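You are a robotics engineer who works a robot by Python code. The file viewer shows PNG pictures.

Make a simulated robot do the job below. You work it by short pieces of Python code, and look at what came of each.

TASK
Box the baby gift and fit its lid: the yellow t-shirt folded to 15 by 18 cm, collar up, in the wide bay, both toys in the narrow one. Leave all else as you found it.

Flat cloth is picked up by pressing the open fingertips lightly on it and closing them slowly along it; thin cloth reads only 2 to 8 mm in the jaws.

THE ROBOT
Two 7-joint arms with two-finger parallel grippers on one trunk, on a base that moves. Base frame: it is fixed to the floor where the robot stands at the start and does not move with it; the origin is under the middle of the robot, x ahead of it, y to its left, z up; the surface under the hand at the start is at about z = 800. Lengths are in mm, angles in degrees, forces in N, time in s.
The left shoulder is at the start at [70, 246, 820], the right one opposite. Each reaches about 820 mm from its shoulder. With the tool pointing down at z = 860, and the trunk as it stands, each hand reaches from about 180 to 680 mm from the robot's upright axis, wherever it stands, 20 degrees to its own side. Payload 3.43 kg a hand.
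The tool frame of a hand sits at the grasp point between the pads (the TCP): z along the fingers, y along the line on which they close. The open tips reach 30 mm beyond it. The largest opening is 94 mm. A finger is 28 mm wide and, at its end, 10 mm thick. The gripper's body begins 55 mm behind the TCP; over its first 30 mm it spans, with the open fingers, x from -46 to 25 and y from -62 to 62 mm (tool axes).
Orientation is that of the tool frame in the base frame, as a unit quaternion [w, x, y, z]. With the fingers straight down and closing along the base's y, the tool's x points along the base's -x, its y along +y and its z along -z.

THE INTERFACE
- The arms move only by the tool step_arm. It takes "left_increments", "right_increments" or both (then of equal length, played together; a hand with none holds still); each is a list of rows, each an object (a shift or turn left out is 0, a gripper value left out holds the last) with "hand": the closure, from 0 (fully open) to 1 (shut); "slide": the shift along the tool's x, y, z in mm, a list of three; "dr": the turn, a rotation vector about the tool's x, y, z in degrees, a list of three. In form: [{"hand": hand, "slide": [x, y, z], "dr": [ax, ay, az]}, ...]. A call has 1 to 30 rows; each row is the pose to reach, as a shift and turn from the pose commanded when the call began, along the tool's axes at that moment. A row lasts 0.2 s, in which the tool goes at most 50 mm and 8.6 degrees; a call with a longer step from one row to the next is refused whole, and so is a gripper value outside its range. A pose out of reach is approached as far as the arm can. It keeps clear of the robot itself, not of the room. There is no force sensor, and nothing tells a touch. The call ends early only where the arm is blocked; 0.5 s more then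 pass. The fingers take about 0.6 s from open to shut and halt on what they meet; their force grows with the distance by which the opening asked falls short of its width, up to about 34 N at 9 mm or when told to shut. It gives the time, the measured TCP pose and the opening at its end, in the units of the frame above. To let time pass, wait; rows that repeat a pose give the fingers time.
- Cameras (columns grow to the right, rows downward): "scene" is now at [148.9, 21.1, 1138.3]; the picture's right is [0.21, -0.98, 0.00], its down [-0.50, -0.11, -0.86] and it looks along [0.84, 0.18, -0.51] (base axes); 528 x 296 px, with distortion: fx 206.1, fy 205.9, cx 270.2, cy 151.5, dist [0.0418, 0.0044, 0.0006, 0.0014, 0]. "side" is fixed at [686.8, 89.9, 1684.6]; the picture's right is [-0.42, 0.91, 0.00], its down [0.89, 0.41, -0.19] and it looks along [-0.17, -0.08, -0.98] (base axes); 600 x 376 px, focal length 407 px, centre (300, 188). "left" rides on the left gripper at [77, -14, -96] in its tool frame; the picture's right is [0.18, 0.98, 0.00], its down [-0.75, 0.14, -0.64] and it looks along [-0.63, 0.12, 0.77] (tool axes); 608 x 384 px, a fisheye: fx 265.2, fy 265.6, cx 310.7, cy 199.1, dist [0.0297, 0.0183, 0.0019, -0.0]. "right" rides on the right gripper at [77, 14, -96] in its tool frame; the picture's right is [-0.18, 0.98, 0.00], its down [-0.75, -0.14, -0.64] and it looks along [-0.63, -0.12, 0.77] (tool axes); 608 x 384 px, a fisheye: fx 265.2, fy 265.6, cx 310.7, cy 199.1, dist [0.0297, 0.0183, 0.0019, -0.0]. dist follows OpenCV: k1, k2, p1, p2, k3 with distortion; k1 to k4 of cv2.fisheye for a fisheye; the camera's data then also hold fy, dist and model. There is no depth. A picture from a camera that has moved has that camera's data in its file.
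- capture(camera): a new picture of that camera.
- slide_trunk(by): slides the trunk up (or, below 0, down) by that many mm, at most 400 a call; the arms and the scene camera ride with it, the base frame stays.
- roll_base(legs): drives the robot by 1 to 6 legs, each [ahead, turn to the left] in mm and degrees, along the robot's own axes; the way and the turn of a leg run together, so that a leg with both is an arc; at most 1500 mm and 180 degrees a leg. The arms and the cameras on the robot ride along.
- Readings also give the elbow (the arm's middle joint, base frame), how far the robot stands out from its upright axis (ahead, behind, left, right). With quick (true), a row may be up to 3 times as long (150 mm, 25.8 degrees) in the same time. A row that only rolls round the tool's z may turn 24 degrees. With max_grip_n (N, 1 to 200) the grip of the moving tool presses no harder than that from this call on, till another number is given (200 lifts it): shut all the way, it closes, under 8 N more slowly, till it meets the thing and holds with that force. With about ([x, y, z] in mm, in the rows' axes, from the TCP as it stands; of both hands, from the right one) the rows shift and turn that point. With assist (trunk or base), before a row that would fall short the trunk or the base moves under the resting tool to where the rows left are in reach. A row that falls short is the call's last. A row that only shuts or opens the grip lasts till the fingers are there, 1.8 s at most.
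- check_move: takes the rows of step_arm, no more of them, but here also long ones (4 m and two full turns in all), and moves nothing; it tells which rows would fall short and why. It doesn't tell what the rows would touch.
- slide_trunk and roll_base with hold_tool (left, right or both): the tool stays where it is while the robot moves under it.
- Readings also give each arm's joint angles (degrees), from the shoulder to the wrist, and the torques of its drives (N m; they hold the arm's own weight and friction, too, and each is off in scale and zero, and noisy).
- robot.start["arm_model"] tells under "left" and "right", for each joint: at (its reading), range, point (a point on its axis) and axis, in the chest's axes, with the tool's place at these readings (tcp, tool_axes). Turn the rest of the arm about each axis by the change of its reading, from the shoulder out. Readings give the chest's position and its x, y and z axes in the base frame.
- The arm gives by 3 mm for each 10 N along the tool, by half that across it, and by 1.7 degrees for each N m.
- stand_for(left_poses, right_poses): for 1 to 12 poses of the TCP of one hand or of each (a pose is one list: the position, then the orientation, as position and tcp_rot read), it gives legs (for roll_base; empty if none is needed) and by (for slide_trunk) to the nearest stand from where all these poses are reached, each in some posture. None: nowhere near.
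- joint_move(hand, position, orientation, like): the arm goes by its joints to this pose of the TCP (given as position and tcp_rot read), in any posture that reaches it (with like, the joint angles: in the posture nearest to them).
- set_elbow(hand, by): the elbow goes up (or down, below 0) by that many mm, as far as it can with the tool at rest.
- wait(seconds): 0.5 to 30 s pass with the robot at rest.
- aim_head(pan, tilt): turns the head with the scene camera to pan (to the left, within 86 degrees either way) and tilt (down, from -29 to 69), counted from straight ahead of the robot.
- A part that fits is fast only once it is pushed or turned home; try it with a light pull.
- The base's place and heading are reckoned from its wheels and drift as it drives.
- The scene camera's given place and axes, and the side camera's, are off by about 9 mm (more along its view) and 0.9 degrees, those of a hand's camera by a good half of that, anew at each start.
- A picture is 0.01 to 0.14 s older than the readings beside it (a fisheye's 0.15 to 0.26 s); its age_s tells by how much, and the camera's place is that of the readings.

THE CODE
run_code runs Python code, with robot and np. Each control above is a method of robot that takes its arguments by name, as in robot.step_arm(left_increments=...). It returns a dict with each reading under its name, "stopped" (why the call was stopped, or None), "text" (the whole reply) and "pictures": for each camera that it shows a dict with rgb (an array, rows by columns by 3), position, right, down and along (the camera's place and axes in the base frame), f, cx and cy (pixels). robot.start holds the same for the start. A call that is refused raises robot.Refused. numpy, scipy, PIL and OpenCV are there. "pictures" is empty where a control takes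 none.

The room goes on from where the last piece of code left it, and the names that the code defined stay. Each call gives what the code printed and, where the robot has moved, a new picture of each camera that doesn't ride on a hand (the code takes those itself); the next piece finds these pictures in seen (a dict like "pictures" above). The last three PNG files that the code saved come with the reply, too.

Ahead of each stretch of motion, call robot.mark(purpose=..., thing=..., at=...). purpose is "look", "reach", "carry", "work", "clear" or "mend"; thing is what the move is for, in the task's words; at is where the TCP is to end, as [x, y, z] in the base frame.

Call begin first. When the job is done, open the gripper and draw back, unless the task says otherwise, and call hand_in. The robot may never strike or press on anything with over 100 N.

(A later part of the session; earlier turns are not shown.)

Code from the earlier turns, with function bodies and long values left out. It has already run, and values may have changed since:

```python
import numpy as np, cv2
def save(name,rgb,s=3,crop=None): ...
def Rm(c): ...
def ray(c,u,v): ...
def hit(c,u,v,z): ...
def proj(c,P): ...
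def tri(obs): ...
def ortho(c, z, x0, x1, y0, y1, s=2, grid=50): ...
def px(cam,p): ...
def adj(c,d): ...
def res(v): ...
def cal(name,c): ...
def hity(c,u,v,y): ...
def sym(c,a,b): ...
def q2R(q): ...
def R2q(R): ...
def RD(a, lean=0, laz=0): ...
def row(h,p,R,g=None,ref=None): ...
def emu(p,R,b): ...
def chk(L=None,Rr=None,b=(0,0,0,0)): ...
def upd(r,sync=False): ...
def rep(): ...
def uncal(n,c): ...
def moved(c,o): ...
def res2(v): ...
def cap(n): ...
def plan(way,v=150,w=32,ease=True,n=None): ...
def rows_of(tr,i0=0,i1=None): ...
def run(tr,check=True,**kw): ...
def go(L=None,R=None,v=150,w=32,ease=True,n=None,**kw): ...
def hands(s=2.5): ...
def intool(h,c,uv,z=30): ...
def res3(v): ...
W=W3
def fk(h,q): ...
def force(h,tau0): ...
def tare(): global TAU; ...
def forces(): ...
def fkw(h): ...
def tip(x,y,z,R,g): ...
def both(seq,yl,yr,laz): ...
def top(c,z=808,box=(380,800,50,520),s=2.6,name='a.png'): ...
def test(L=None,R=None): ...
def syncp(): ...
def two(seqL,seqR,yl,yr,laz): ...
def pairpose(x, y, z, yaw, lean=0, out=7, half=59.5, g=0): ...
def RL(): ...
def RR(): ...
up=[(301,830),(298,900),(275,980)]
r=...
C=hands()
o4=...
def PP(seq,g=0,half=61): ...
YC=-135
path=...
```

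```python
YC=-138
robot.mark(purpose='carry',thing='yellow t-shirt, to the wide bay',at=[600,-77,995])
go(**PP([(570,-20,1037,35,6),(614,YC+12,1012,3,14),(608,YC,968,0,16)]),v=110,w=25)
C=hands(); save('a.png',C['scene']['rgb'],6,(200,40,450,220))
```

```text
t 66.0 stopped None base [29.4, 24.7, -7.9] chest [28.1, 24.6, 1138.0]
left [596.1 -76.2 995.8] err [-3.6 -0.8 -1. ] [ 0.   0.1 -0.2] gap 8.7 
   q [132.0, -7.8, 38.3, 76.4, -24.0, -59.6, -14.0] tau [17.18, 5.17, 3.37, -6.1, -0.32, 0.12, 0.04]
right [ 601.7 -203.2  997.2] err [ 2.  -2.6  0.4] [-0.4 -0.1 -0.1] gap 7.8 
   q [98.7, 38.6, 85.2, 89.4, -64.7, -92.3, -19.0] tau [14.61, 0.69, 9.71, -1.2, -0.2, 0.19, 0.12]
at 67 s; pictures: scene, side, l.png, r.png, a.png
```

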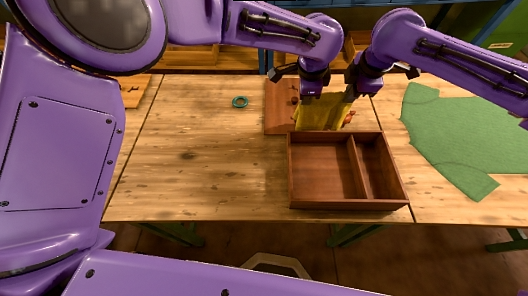

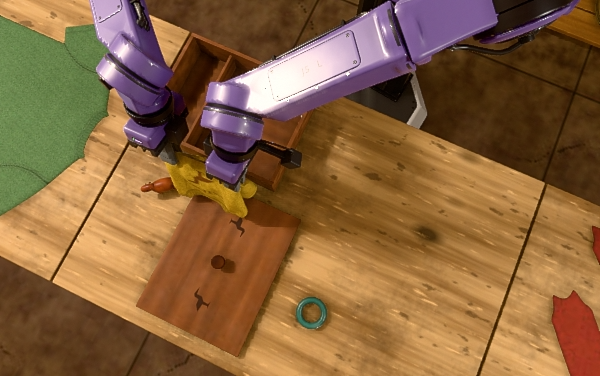

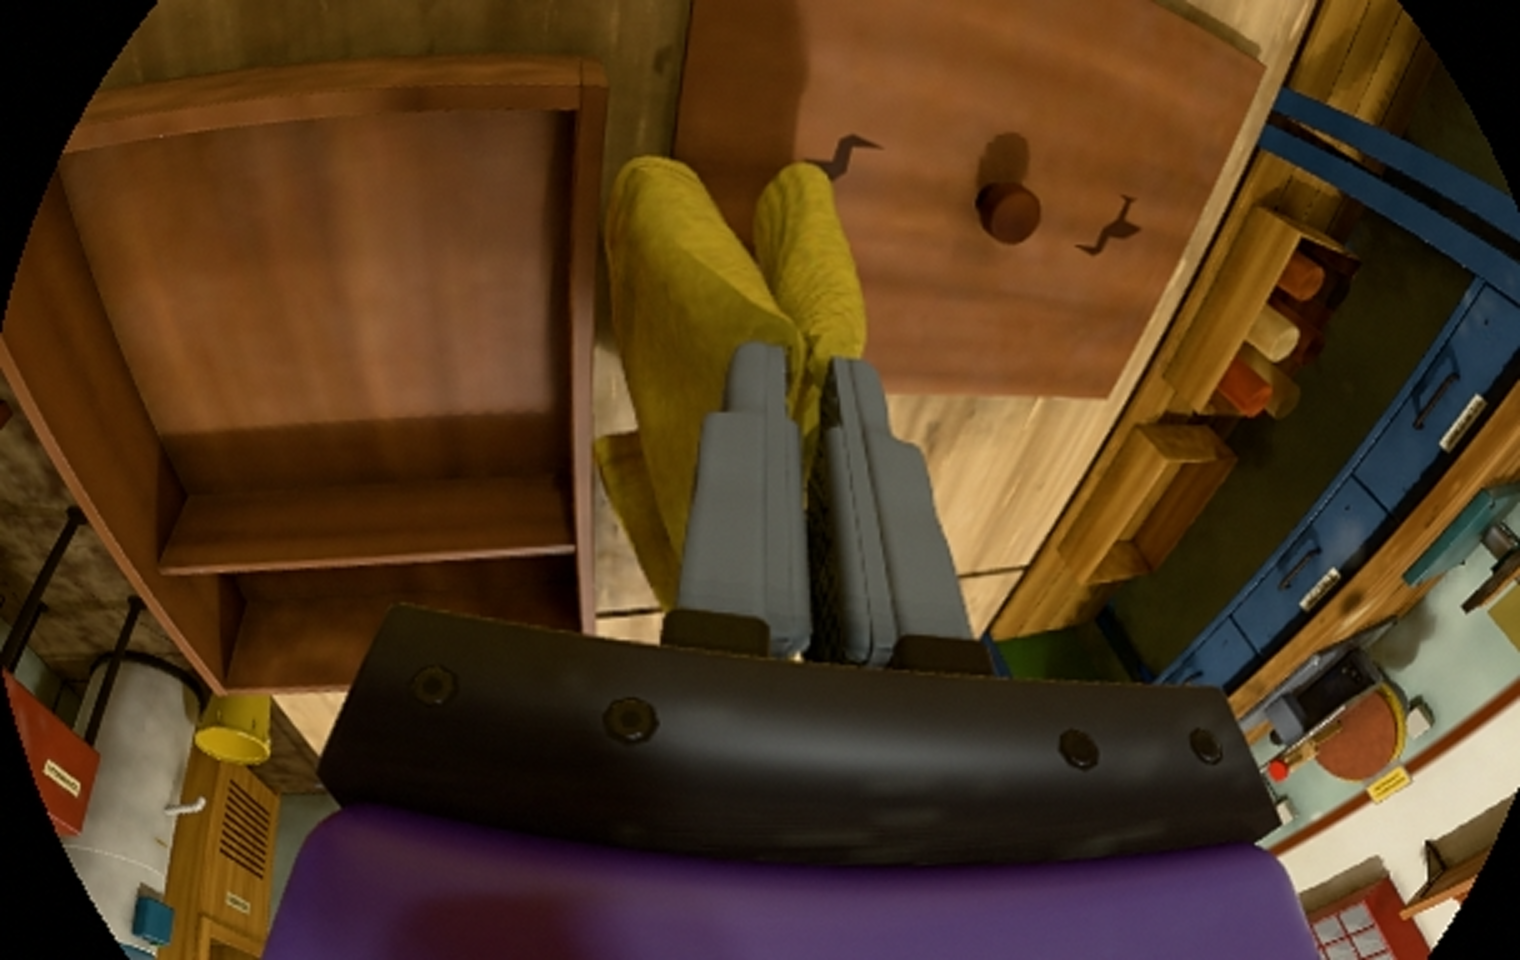

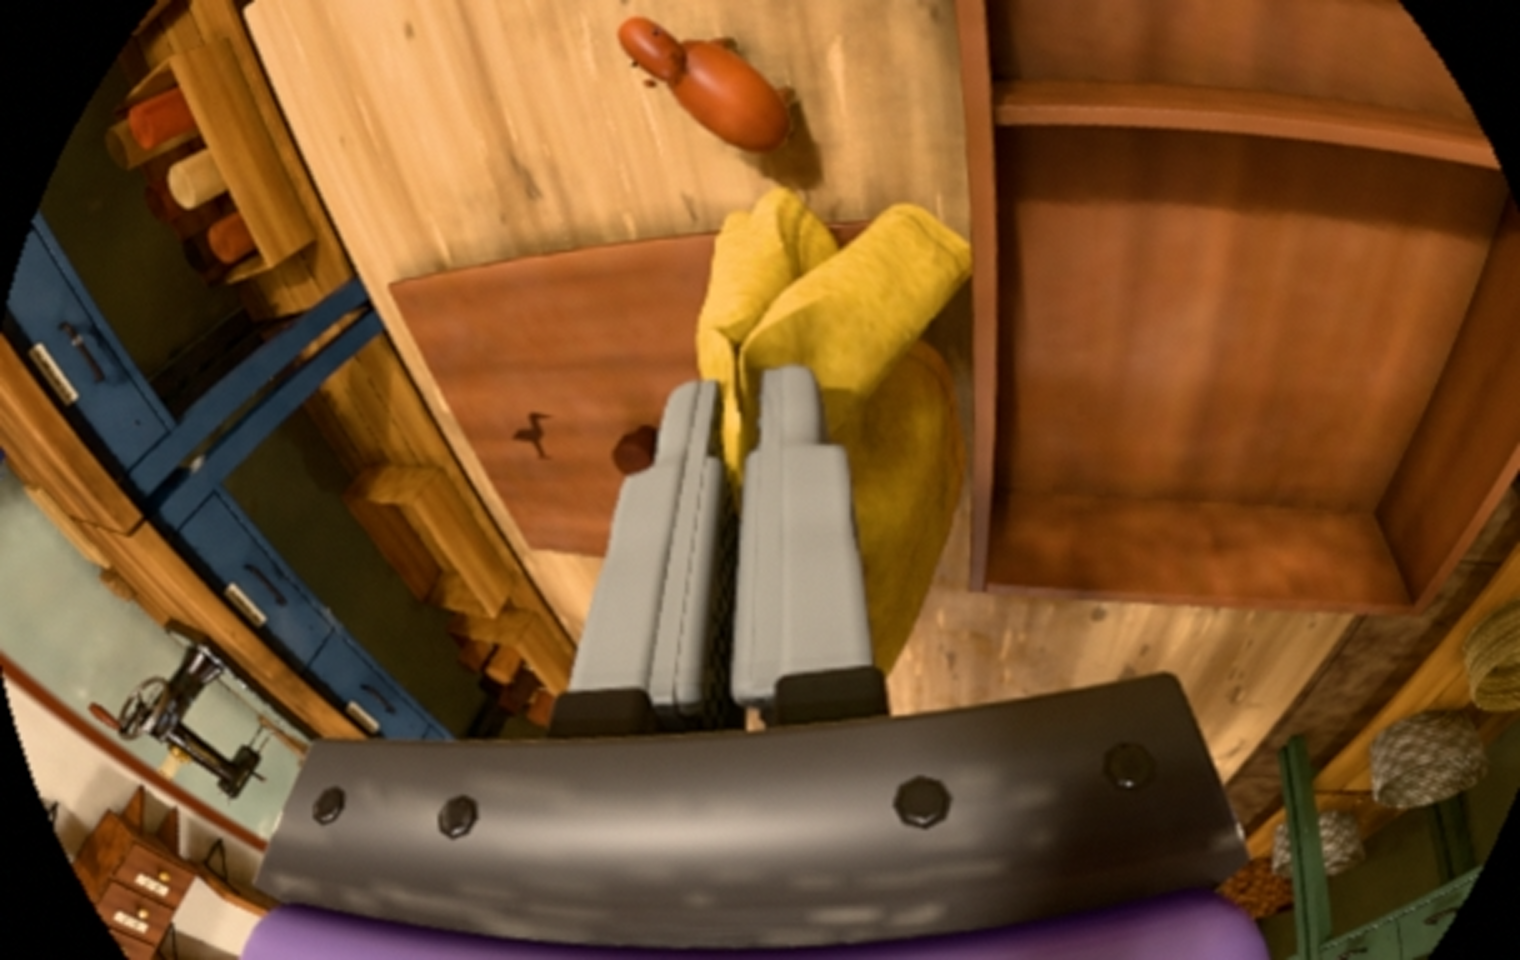

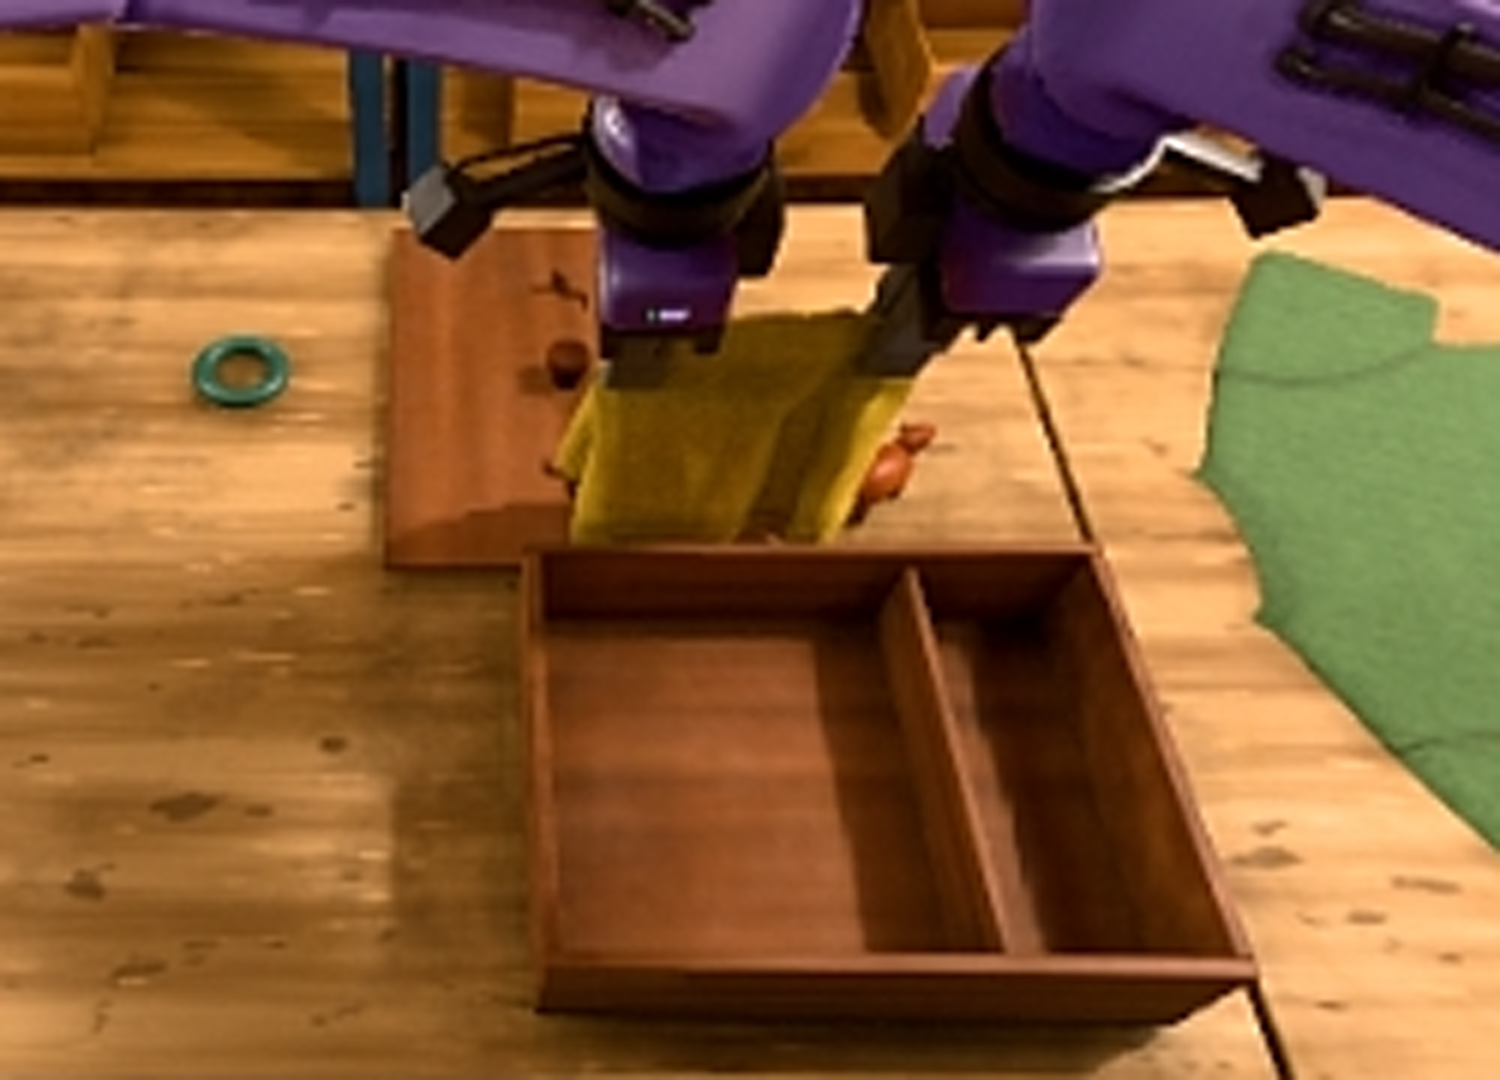

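```python
syncp()
robot.mark(purpose='carry',thing='yellow t-shirt, into the wide bay',at=[455,-77,905])
go(**PP([(570,YC,942,0,20),(520,YC,905,0,25),(467,YC,876,0,28)],half=60.5),v=70,w=20)
C=hands(); save('a.png',C['scene']['rgb'],6,(200,60,450,240))
```

```text
t 70.5 stopped None base [29.4, 24.7, -7.9] chest [28.1, 24.4, 1137.4]
left [455.5 -75.  903.2] err [2.6 0.9 0.7] [-0.   0.1 -0.3] gap 8.7 
   q [136.2, -11.9, 45.8, 110.5, -74.1, -46.4, 41.6] tau [11.96, 5.64, 3.83, -3.83, -0.38, -0.27, 0.05]
right [ 452.2 -197.8  902.1] err [-0.7  2.3 -0.4] [-0.2  0.2 -0.1] gap 7.7 
   q [90.1, 61.9, 76.7, 132.9, -102.1, -79.1, 3.2] tau [9.16, 0.7, 8.33, 1.91, -0.21, -0.14, -0.02]
at 71 s; pictures: scene, side, l.png, r.png, a.png
```

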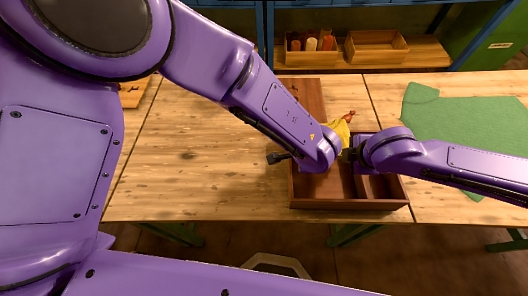

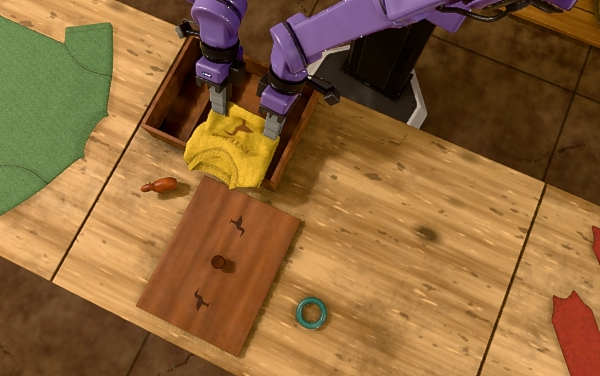

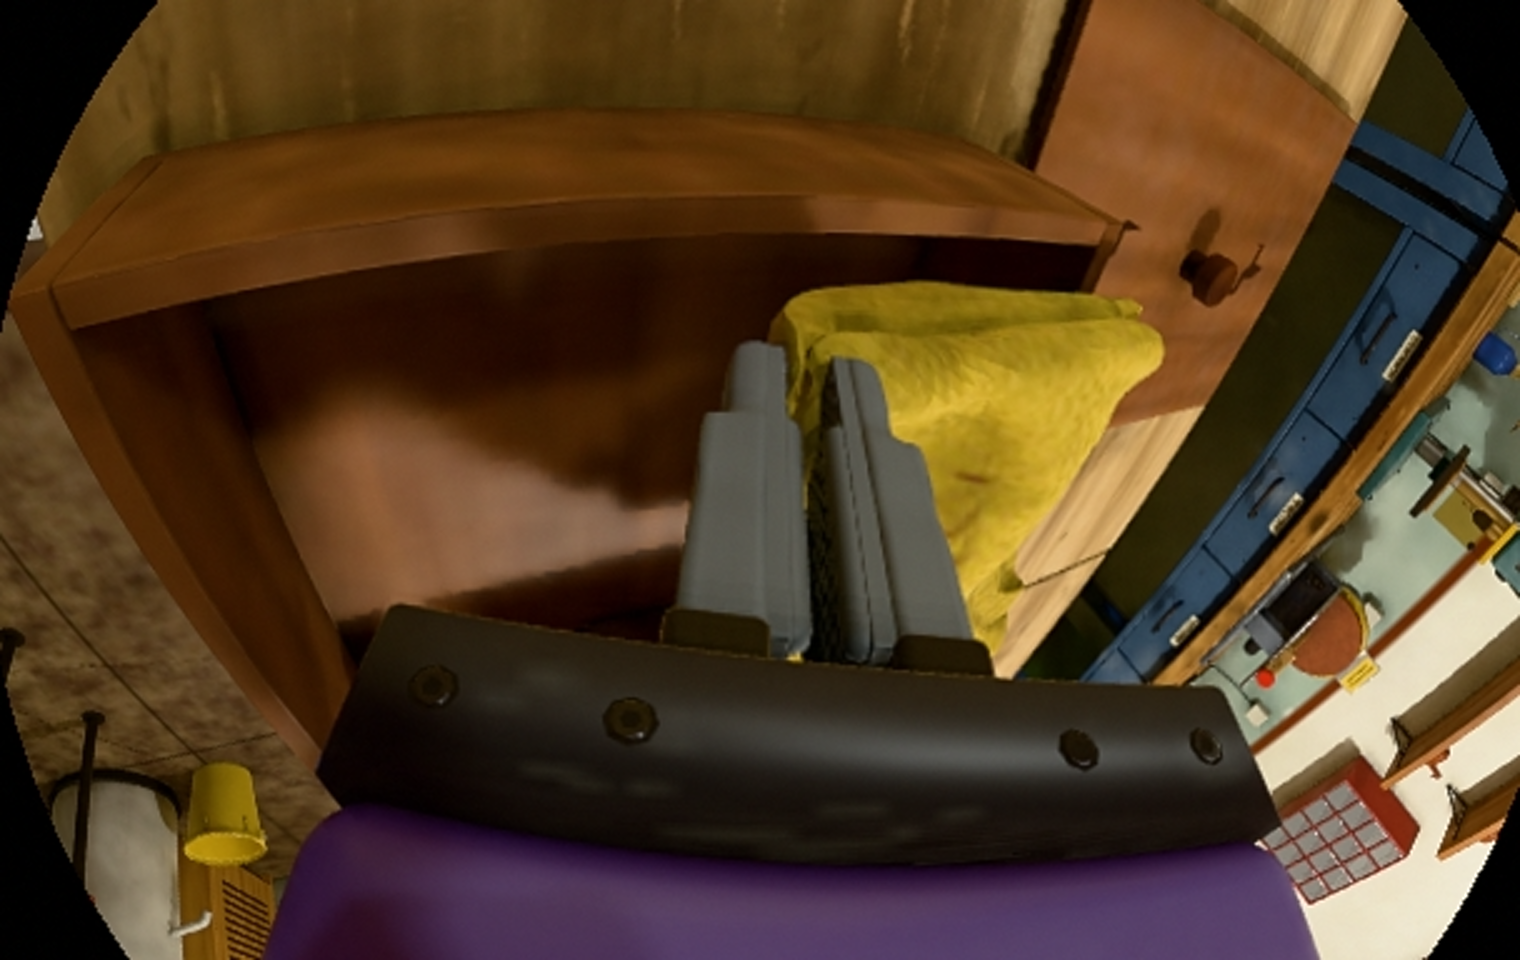

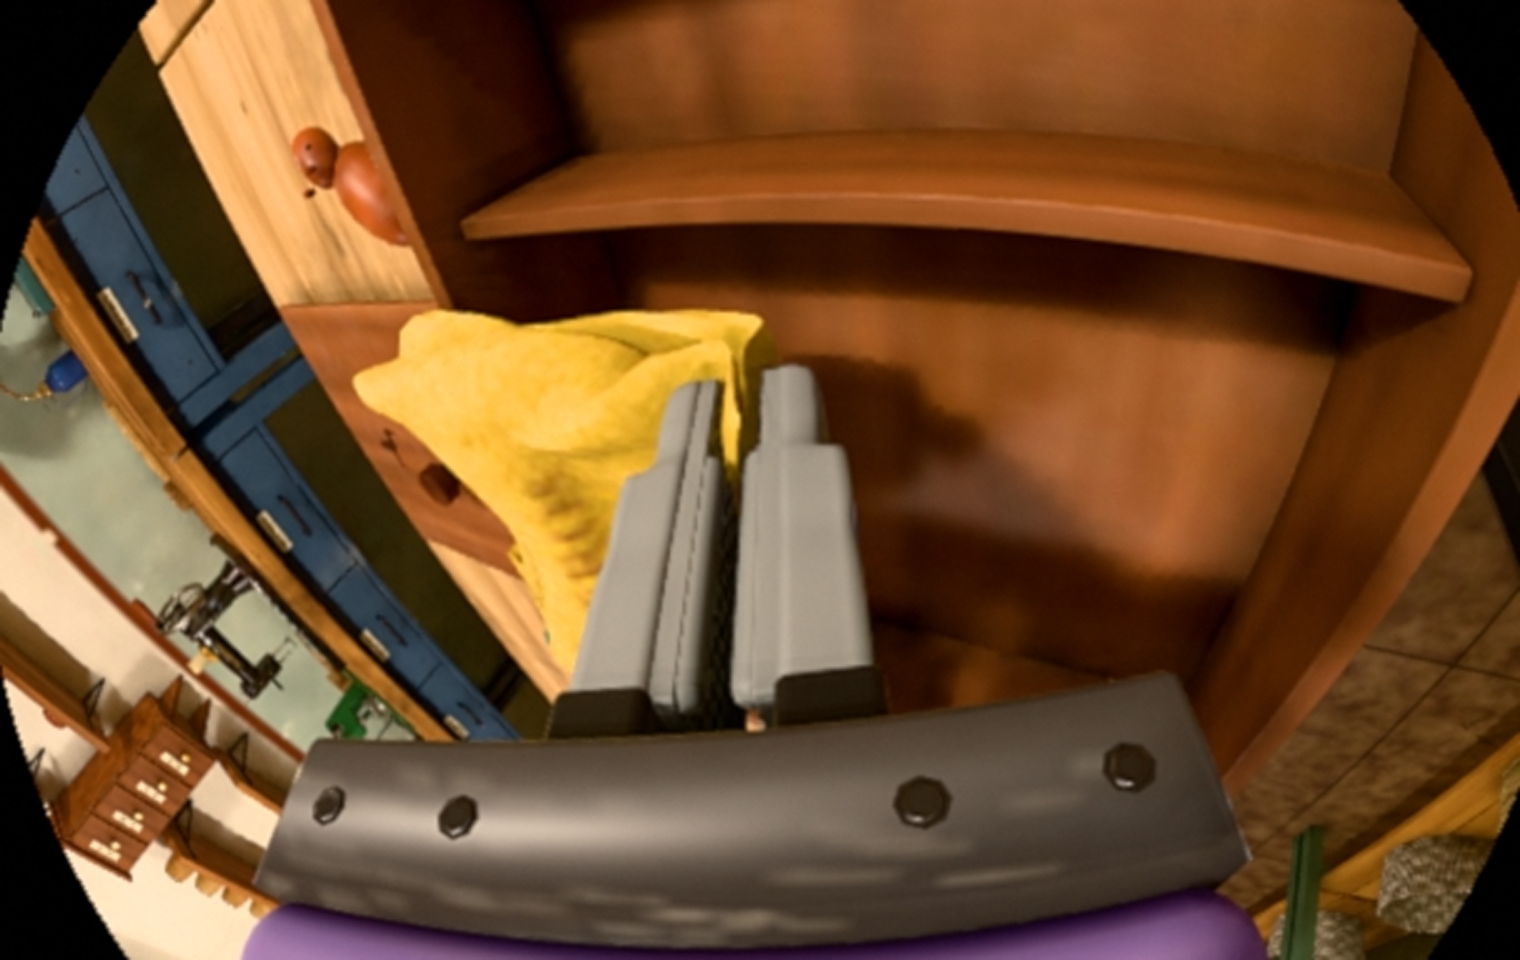

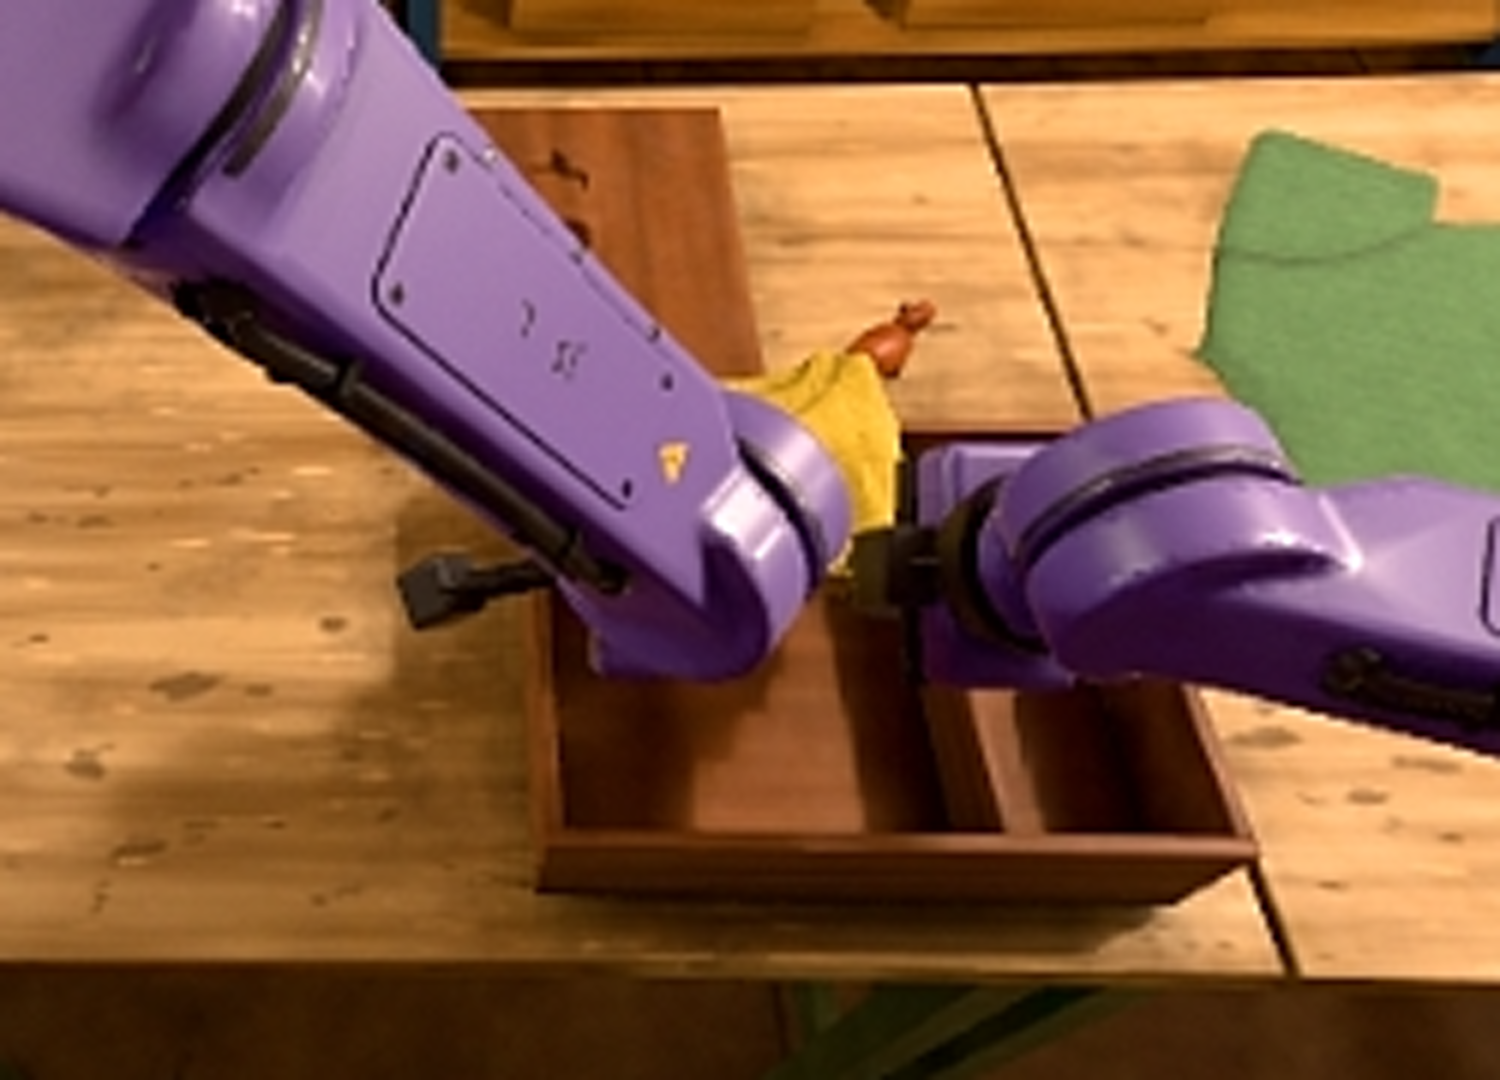

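```python
YC=-139
go(**PP([(440,YC,853,0,27),(415,YC,837,0,25),(396,YC,829,0,24)],half=60),v=55,w=20)
C=hands(); top(C['side'],825,(300,620,-350,20),3.6)
```

```text
t 73.3 stopped None base [29.4, 24.7, -7.9] chest [28.1, 24.3, 1138.0]
left [386.8 -76.1 857.5] err [3.  1.3 1.1] [ 0.1 -0.2 -0.3] gap 8.7 
   q [126.0, -11.8, 51.2, 115.3, -82.5, -56.2, 57.4] tau [11.29, 5.36, 5.26, -2.33, -0.32, -0.35, 0.05]
right [ 382.4 -196.8  855.5] err [-1.4  3.8 -0.9] [-0.2 -0.1 -0.1] gap 7.7 
   q [84.3, 66.9, 70.9, 141.7, -111.4, -79.7, 9.2] tau [7.54, 0.23, 6.86, 3.39, -0.16, -0.21, 0.05]
at 73 s; pictures: scene, side, l.png, r.png, a.png
```

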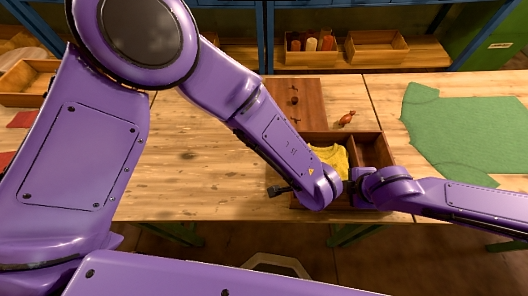

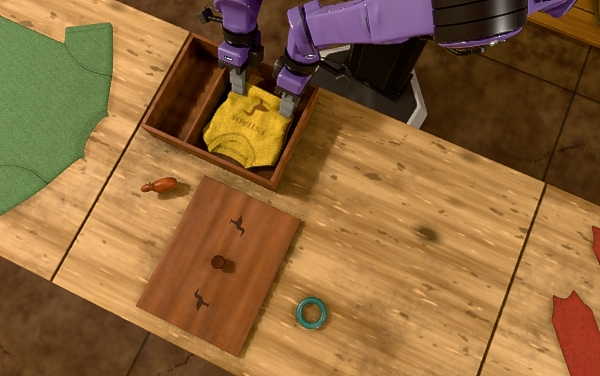

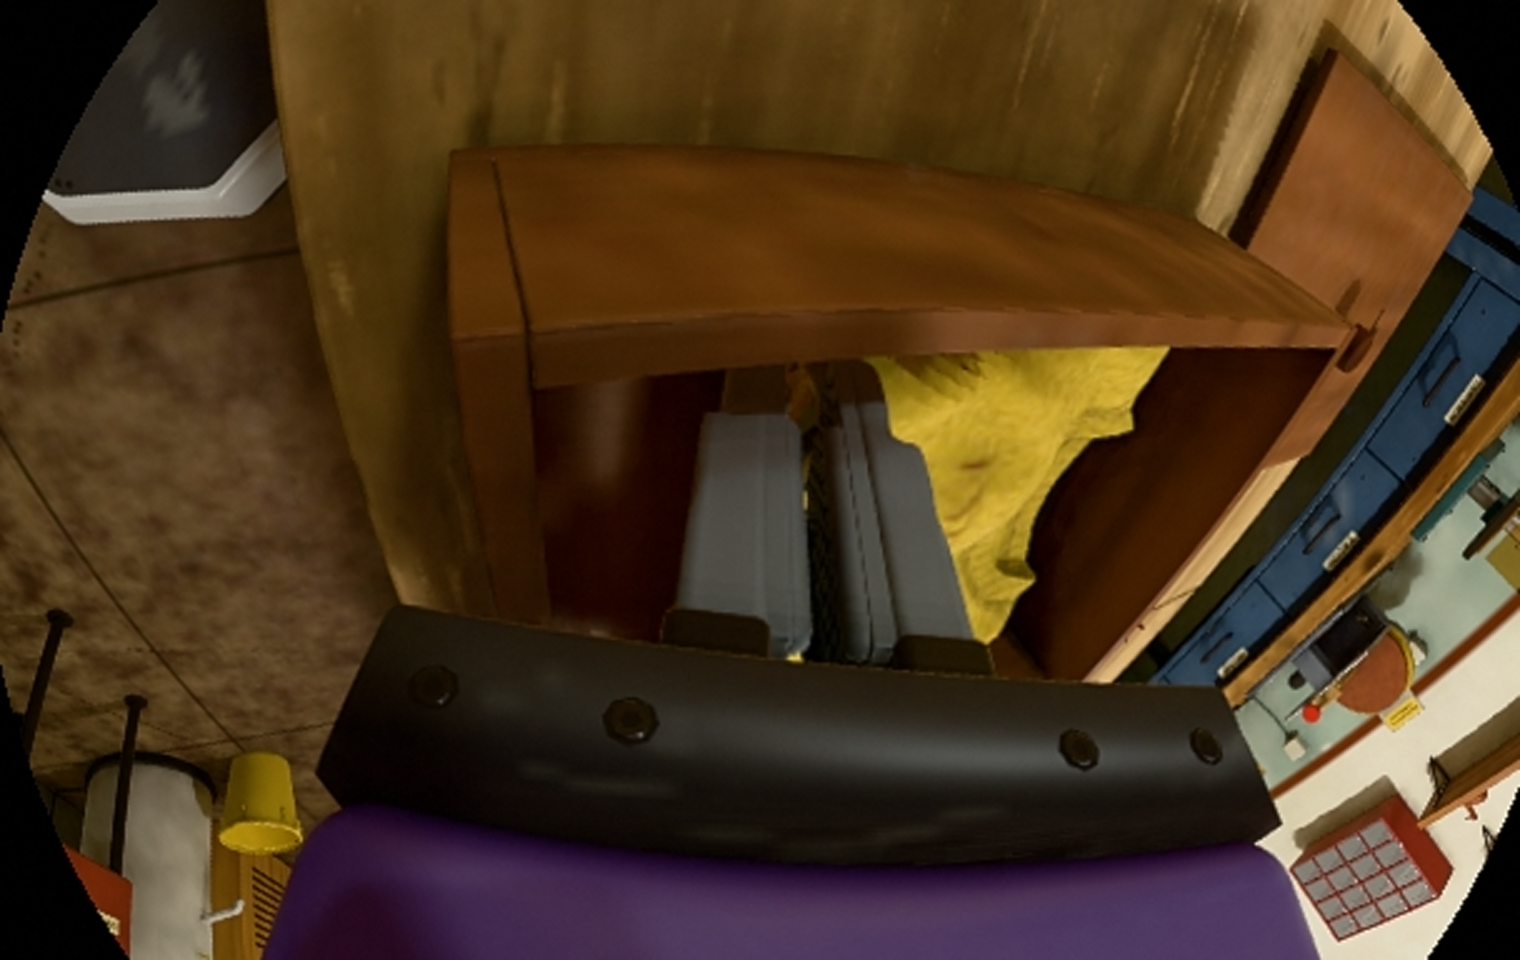

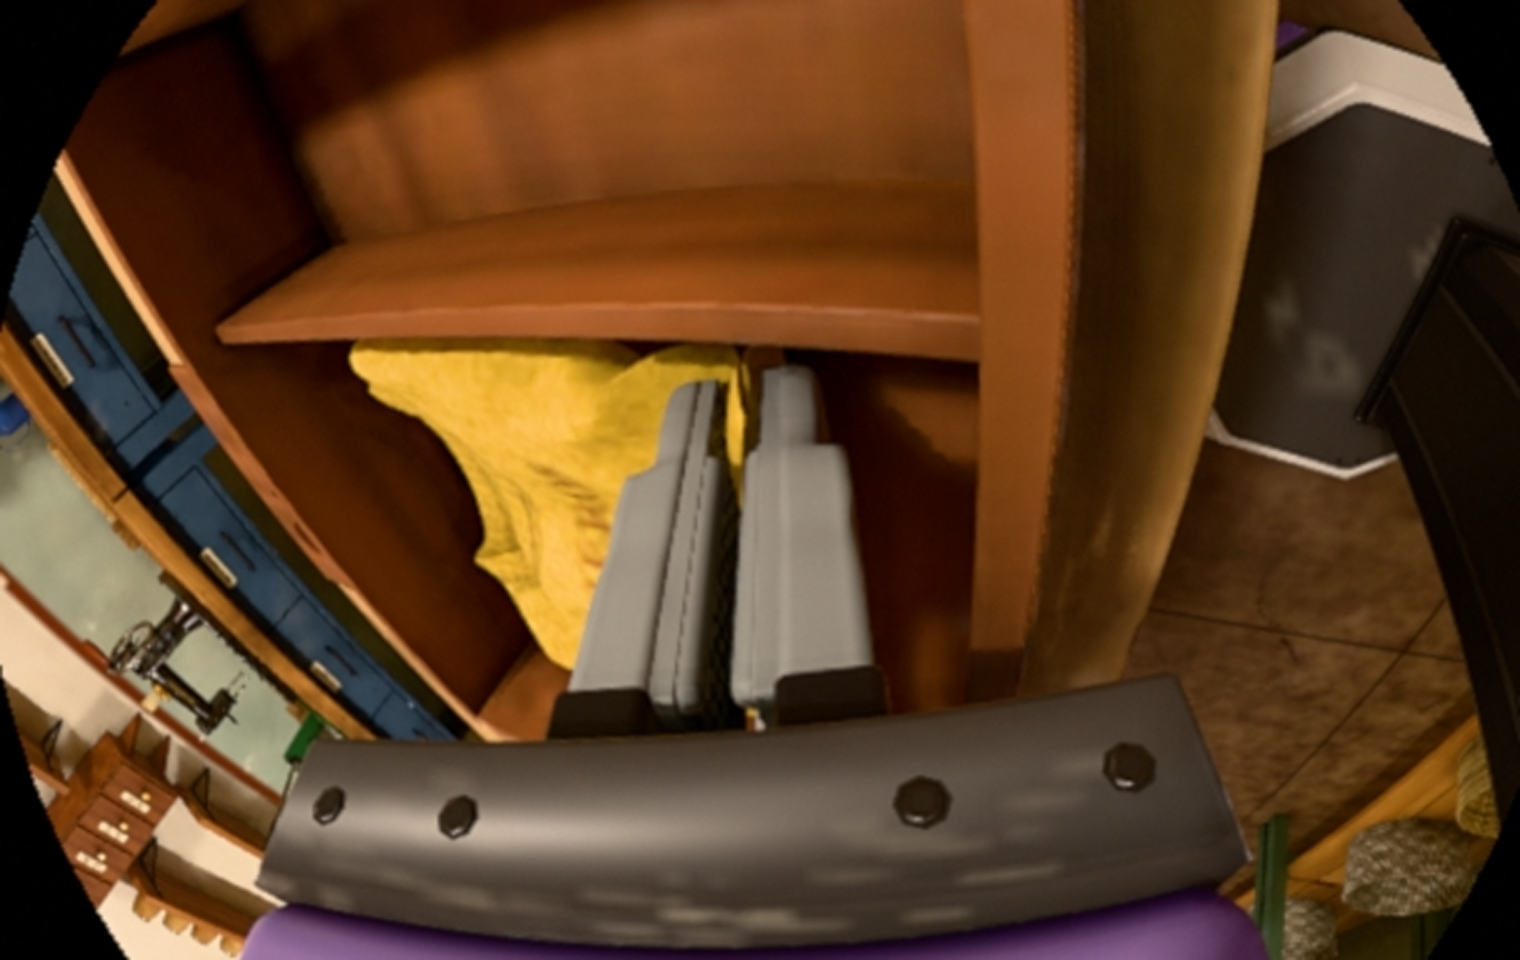

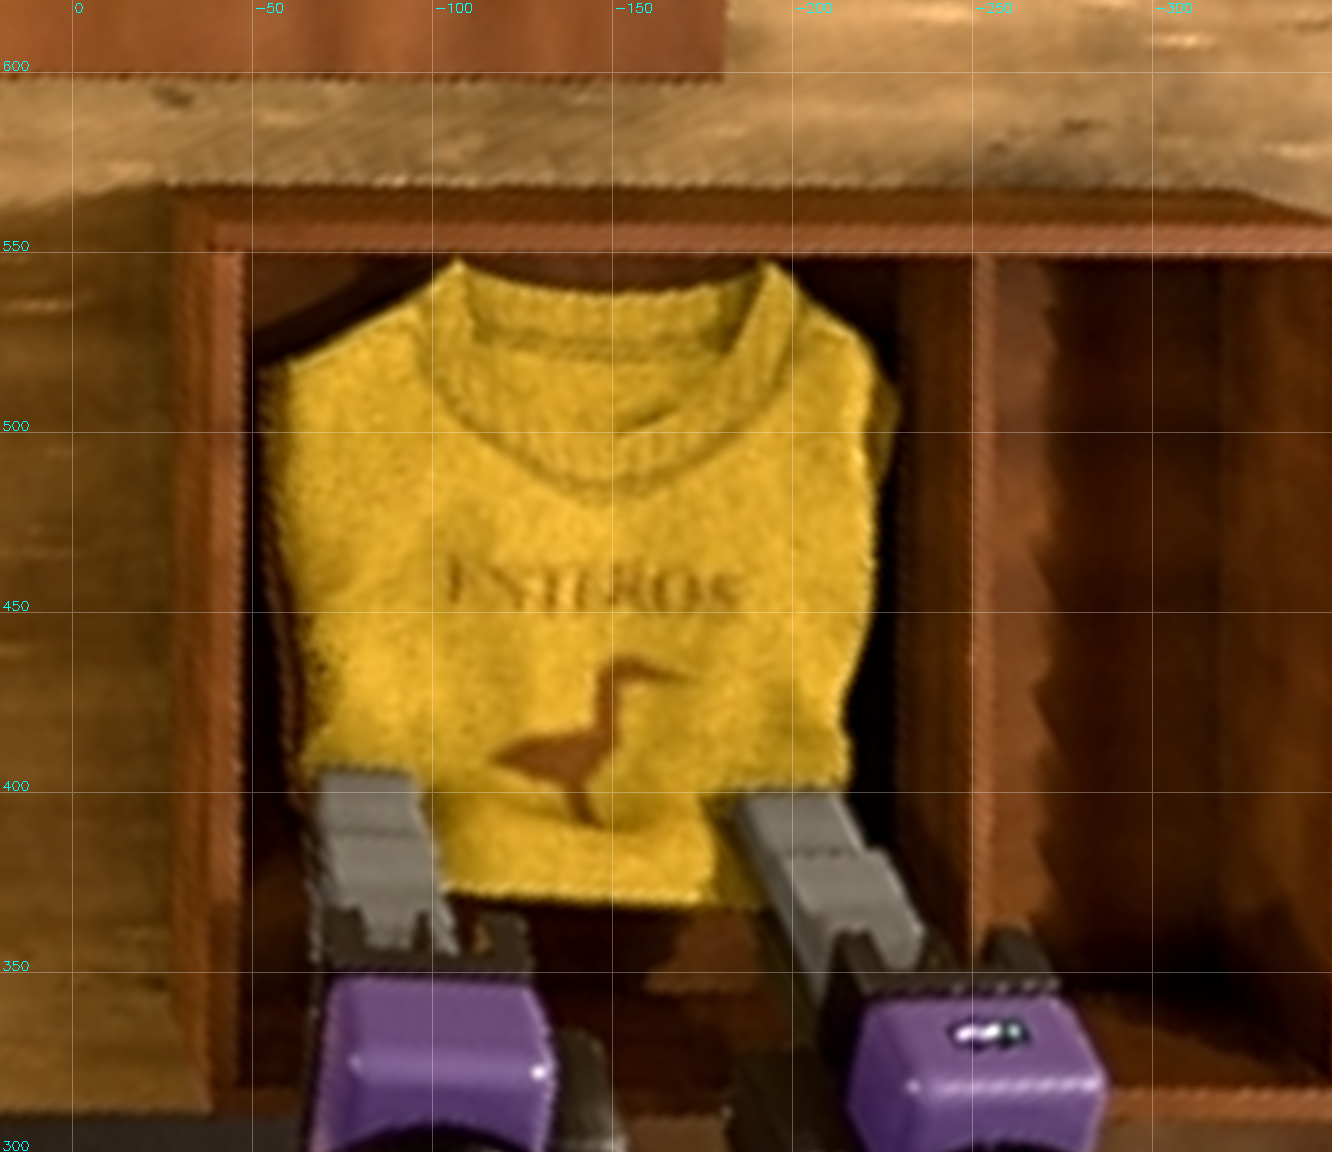

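```python
def avg(n,k=4):
    cs=[cap(n) for _ in range(k)]; c=cs[0]; c['rgb']=np.mean([x['rgb'] for x in cs],0).astype(np.uint8); return c
def gam(im,g=.6): return (255*(im/255.)**g).astype(np.uint8)
cs=avg('side'); cc=avg('scene')
save('a.png',gam(cs['rgb']),11,(185,70,315,190)); save('b.png',gam(cc['rgb']),14,(285,125,385,195))
for p in [(460,262),(768,264),(262,372),(292,365),(862,345),(898,405),(875,560),(303,760),(850,770),(600,900)]:
    P=[620-p[1]/3.6,20-p[0]/3.6,825]; uv=proj(cs,P)[0]; print(p,[hit(cs,*uv,z).round(0)[:2].tolist() for z in(812,825,840)])
```

```text
(460, 262) [[545.0, -111.0], [547.0, -108.0], [550.0, -104.0]]
(768, 264) [[545.0, -198.0], [547.0, -193.0], [549.0, -188.0]]
(262, 372) [[514.0, -55.0], [517.0, -53.0], [520.0, -50.0]]
(292, 365) [[516.0, -63.0], [519.0, -61.0], [522.0, -58.0]]
(862, 345) [[522.0, -224.0], [524.0, -219.0], [527.0, -214.0]]
(898, 405) [[505.0, -234.0], [508.0, -229.0], [511.0, -224.0]]
(875, 560) [[461.0, -228.0], [464.0, -223.0], [468.0, -217.0]]
(303, 760) [[405.0, -67.0], [409.0, -64.0], [414.0, -61.0]]
(850, 770) [[402.0, -221.0], [406.0, -216.0], [411.0, -211.0]]
(600, 900) [[365.0, -150.0], [370.0, -147.0], [376.0, -142.0]]
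at 73 s; pictures: a.png, b.png
```

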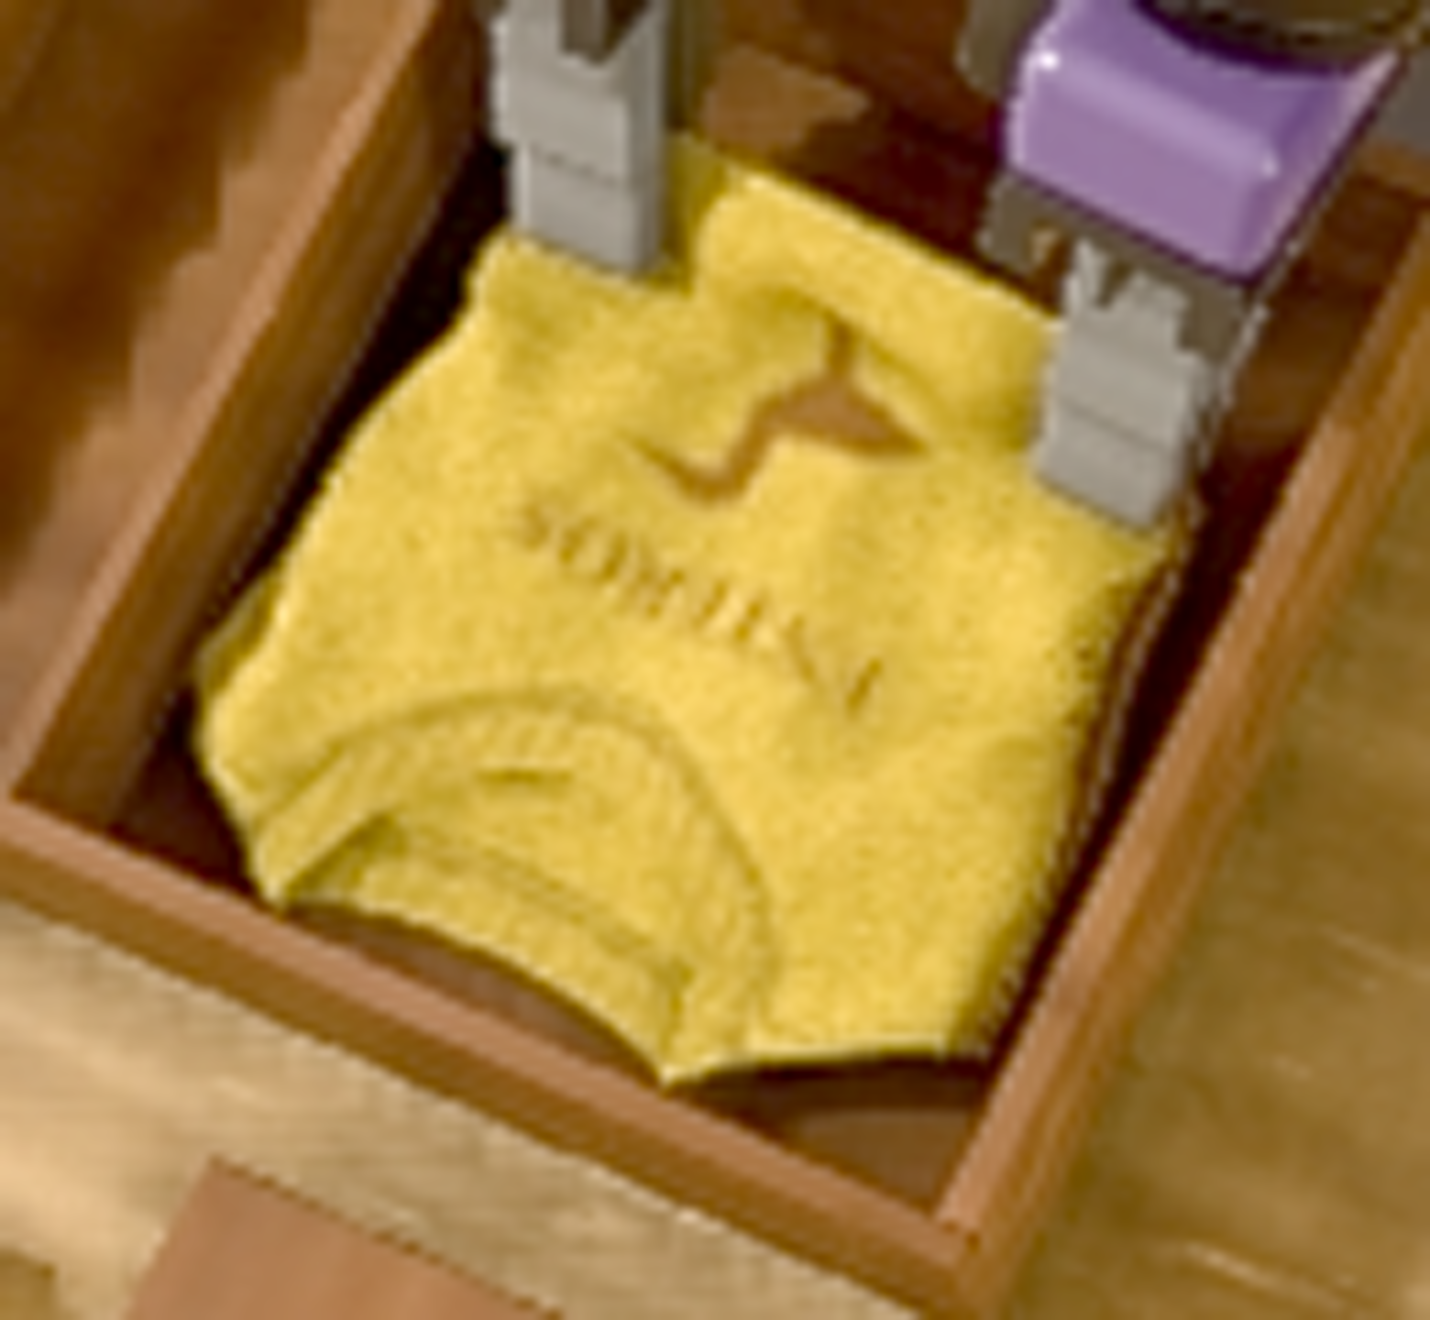

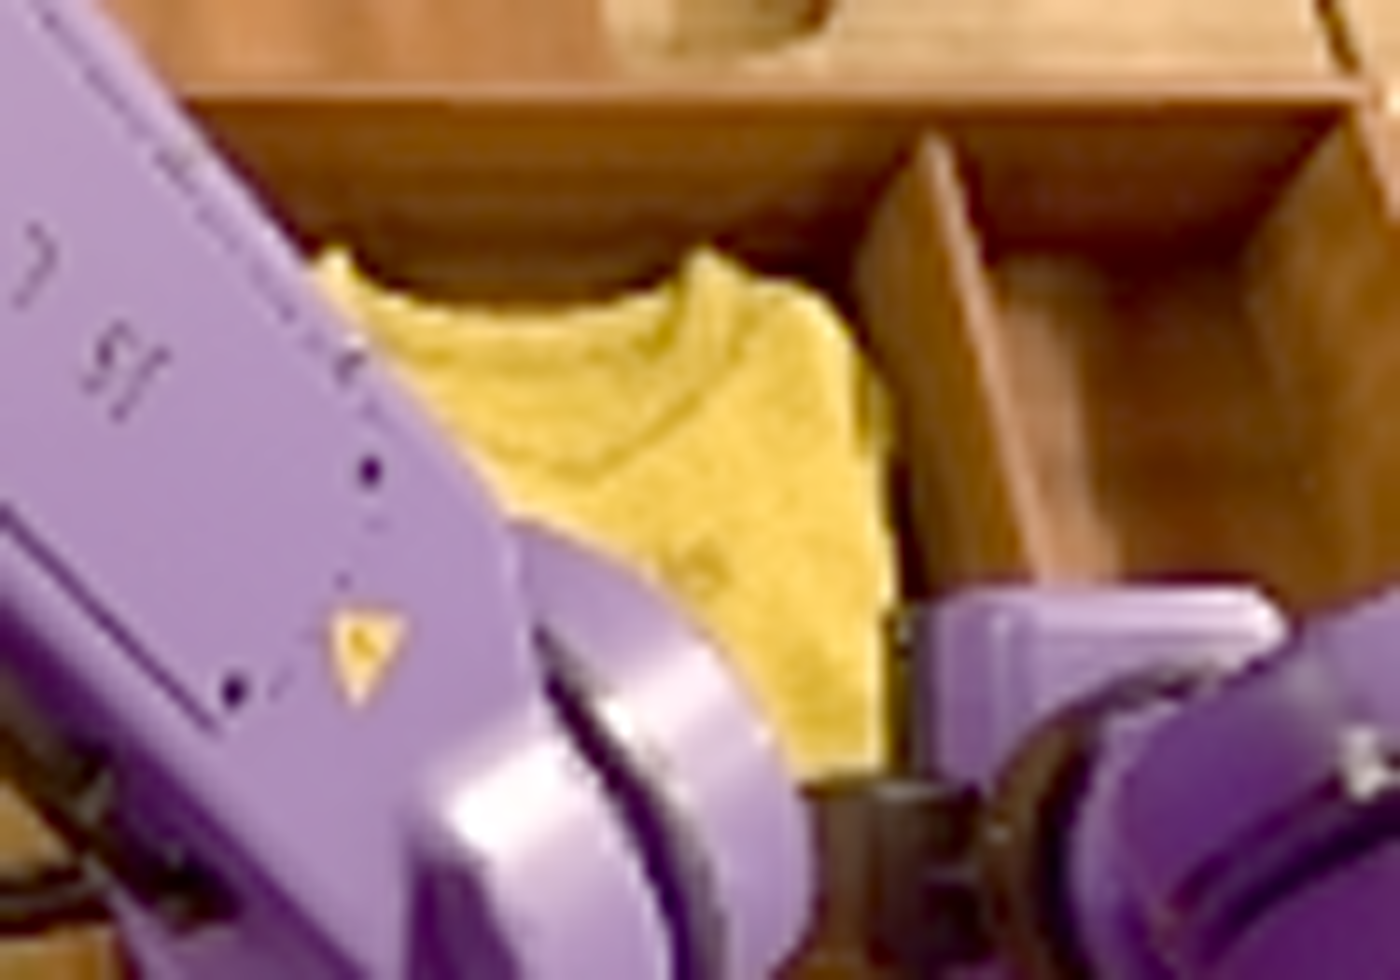

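```python
syncp()
robot.mark(purpose='clear',thing='yellow t-shirt',at=[420,-77,930])
go(**PP([(399,-137,830,0,22,14),(399,-137,831,0,20,22),(382,-137,838,0,10,20),(381,-137,862,0,5,20),(420,-137,905,0,6,20)],half=60.5),v=60,w=22)
C=hands(); cs=avg('side'); top(cs,830,(300,620,-350,20),3.6)
```

```text
t 76.2 stopped None base [29.4, 24.7, -7.9] chest [28.1, 24.4, 1138.1]
left [415.9 -74.3 935.2] err [-1.   0.6  0.4] [-0.2  0.1 -0.2] gap 19.8 
   q [122.6, 6.5, 60.3, 107.6, -51.3, -66.4, 23.7] tau [13.4, 3.71, 6.91, -3.46, -0.07, -0.06, 0.03]
right [ 415.1 -201.6  936.2] err [-1.8 -2.5  1.4] [-0.2  0.2  0. ] gap 20.0 
   q [98.8, 59.3, 78.3, 127.6, -64.4, -94.0, -1.2] tau [10.42, -0.61, 8.75, -0.65, -0.01, 0.03, -0.07]
at 76 s; pictures: scene, side, l.png, r.png, a.png
```

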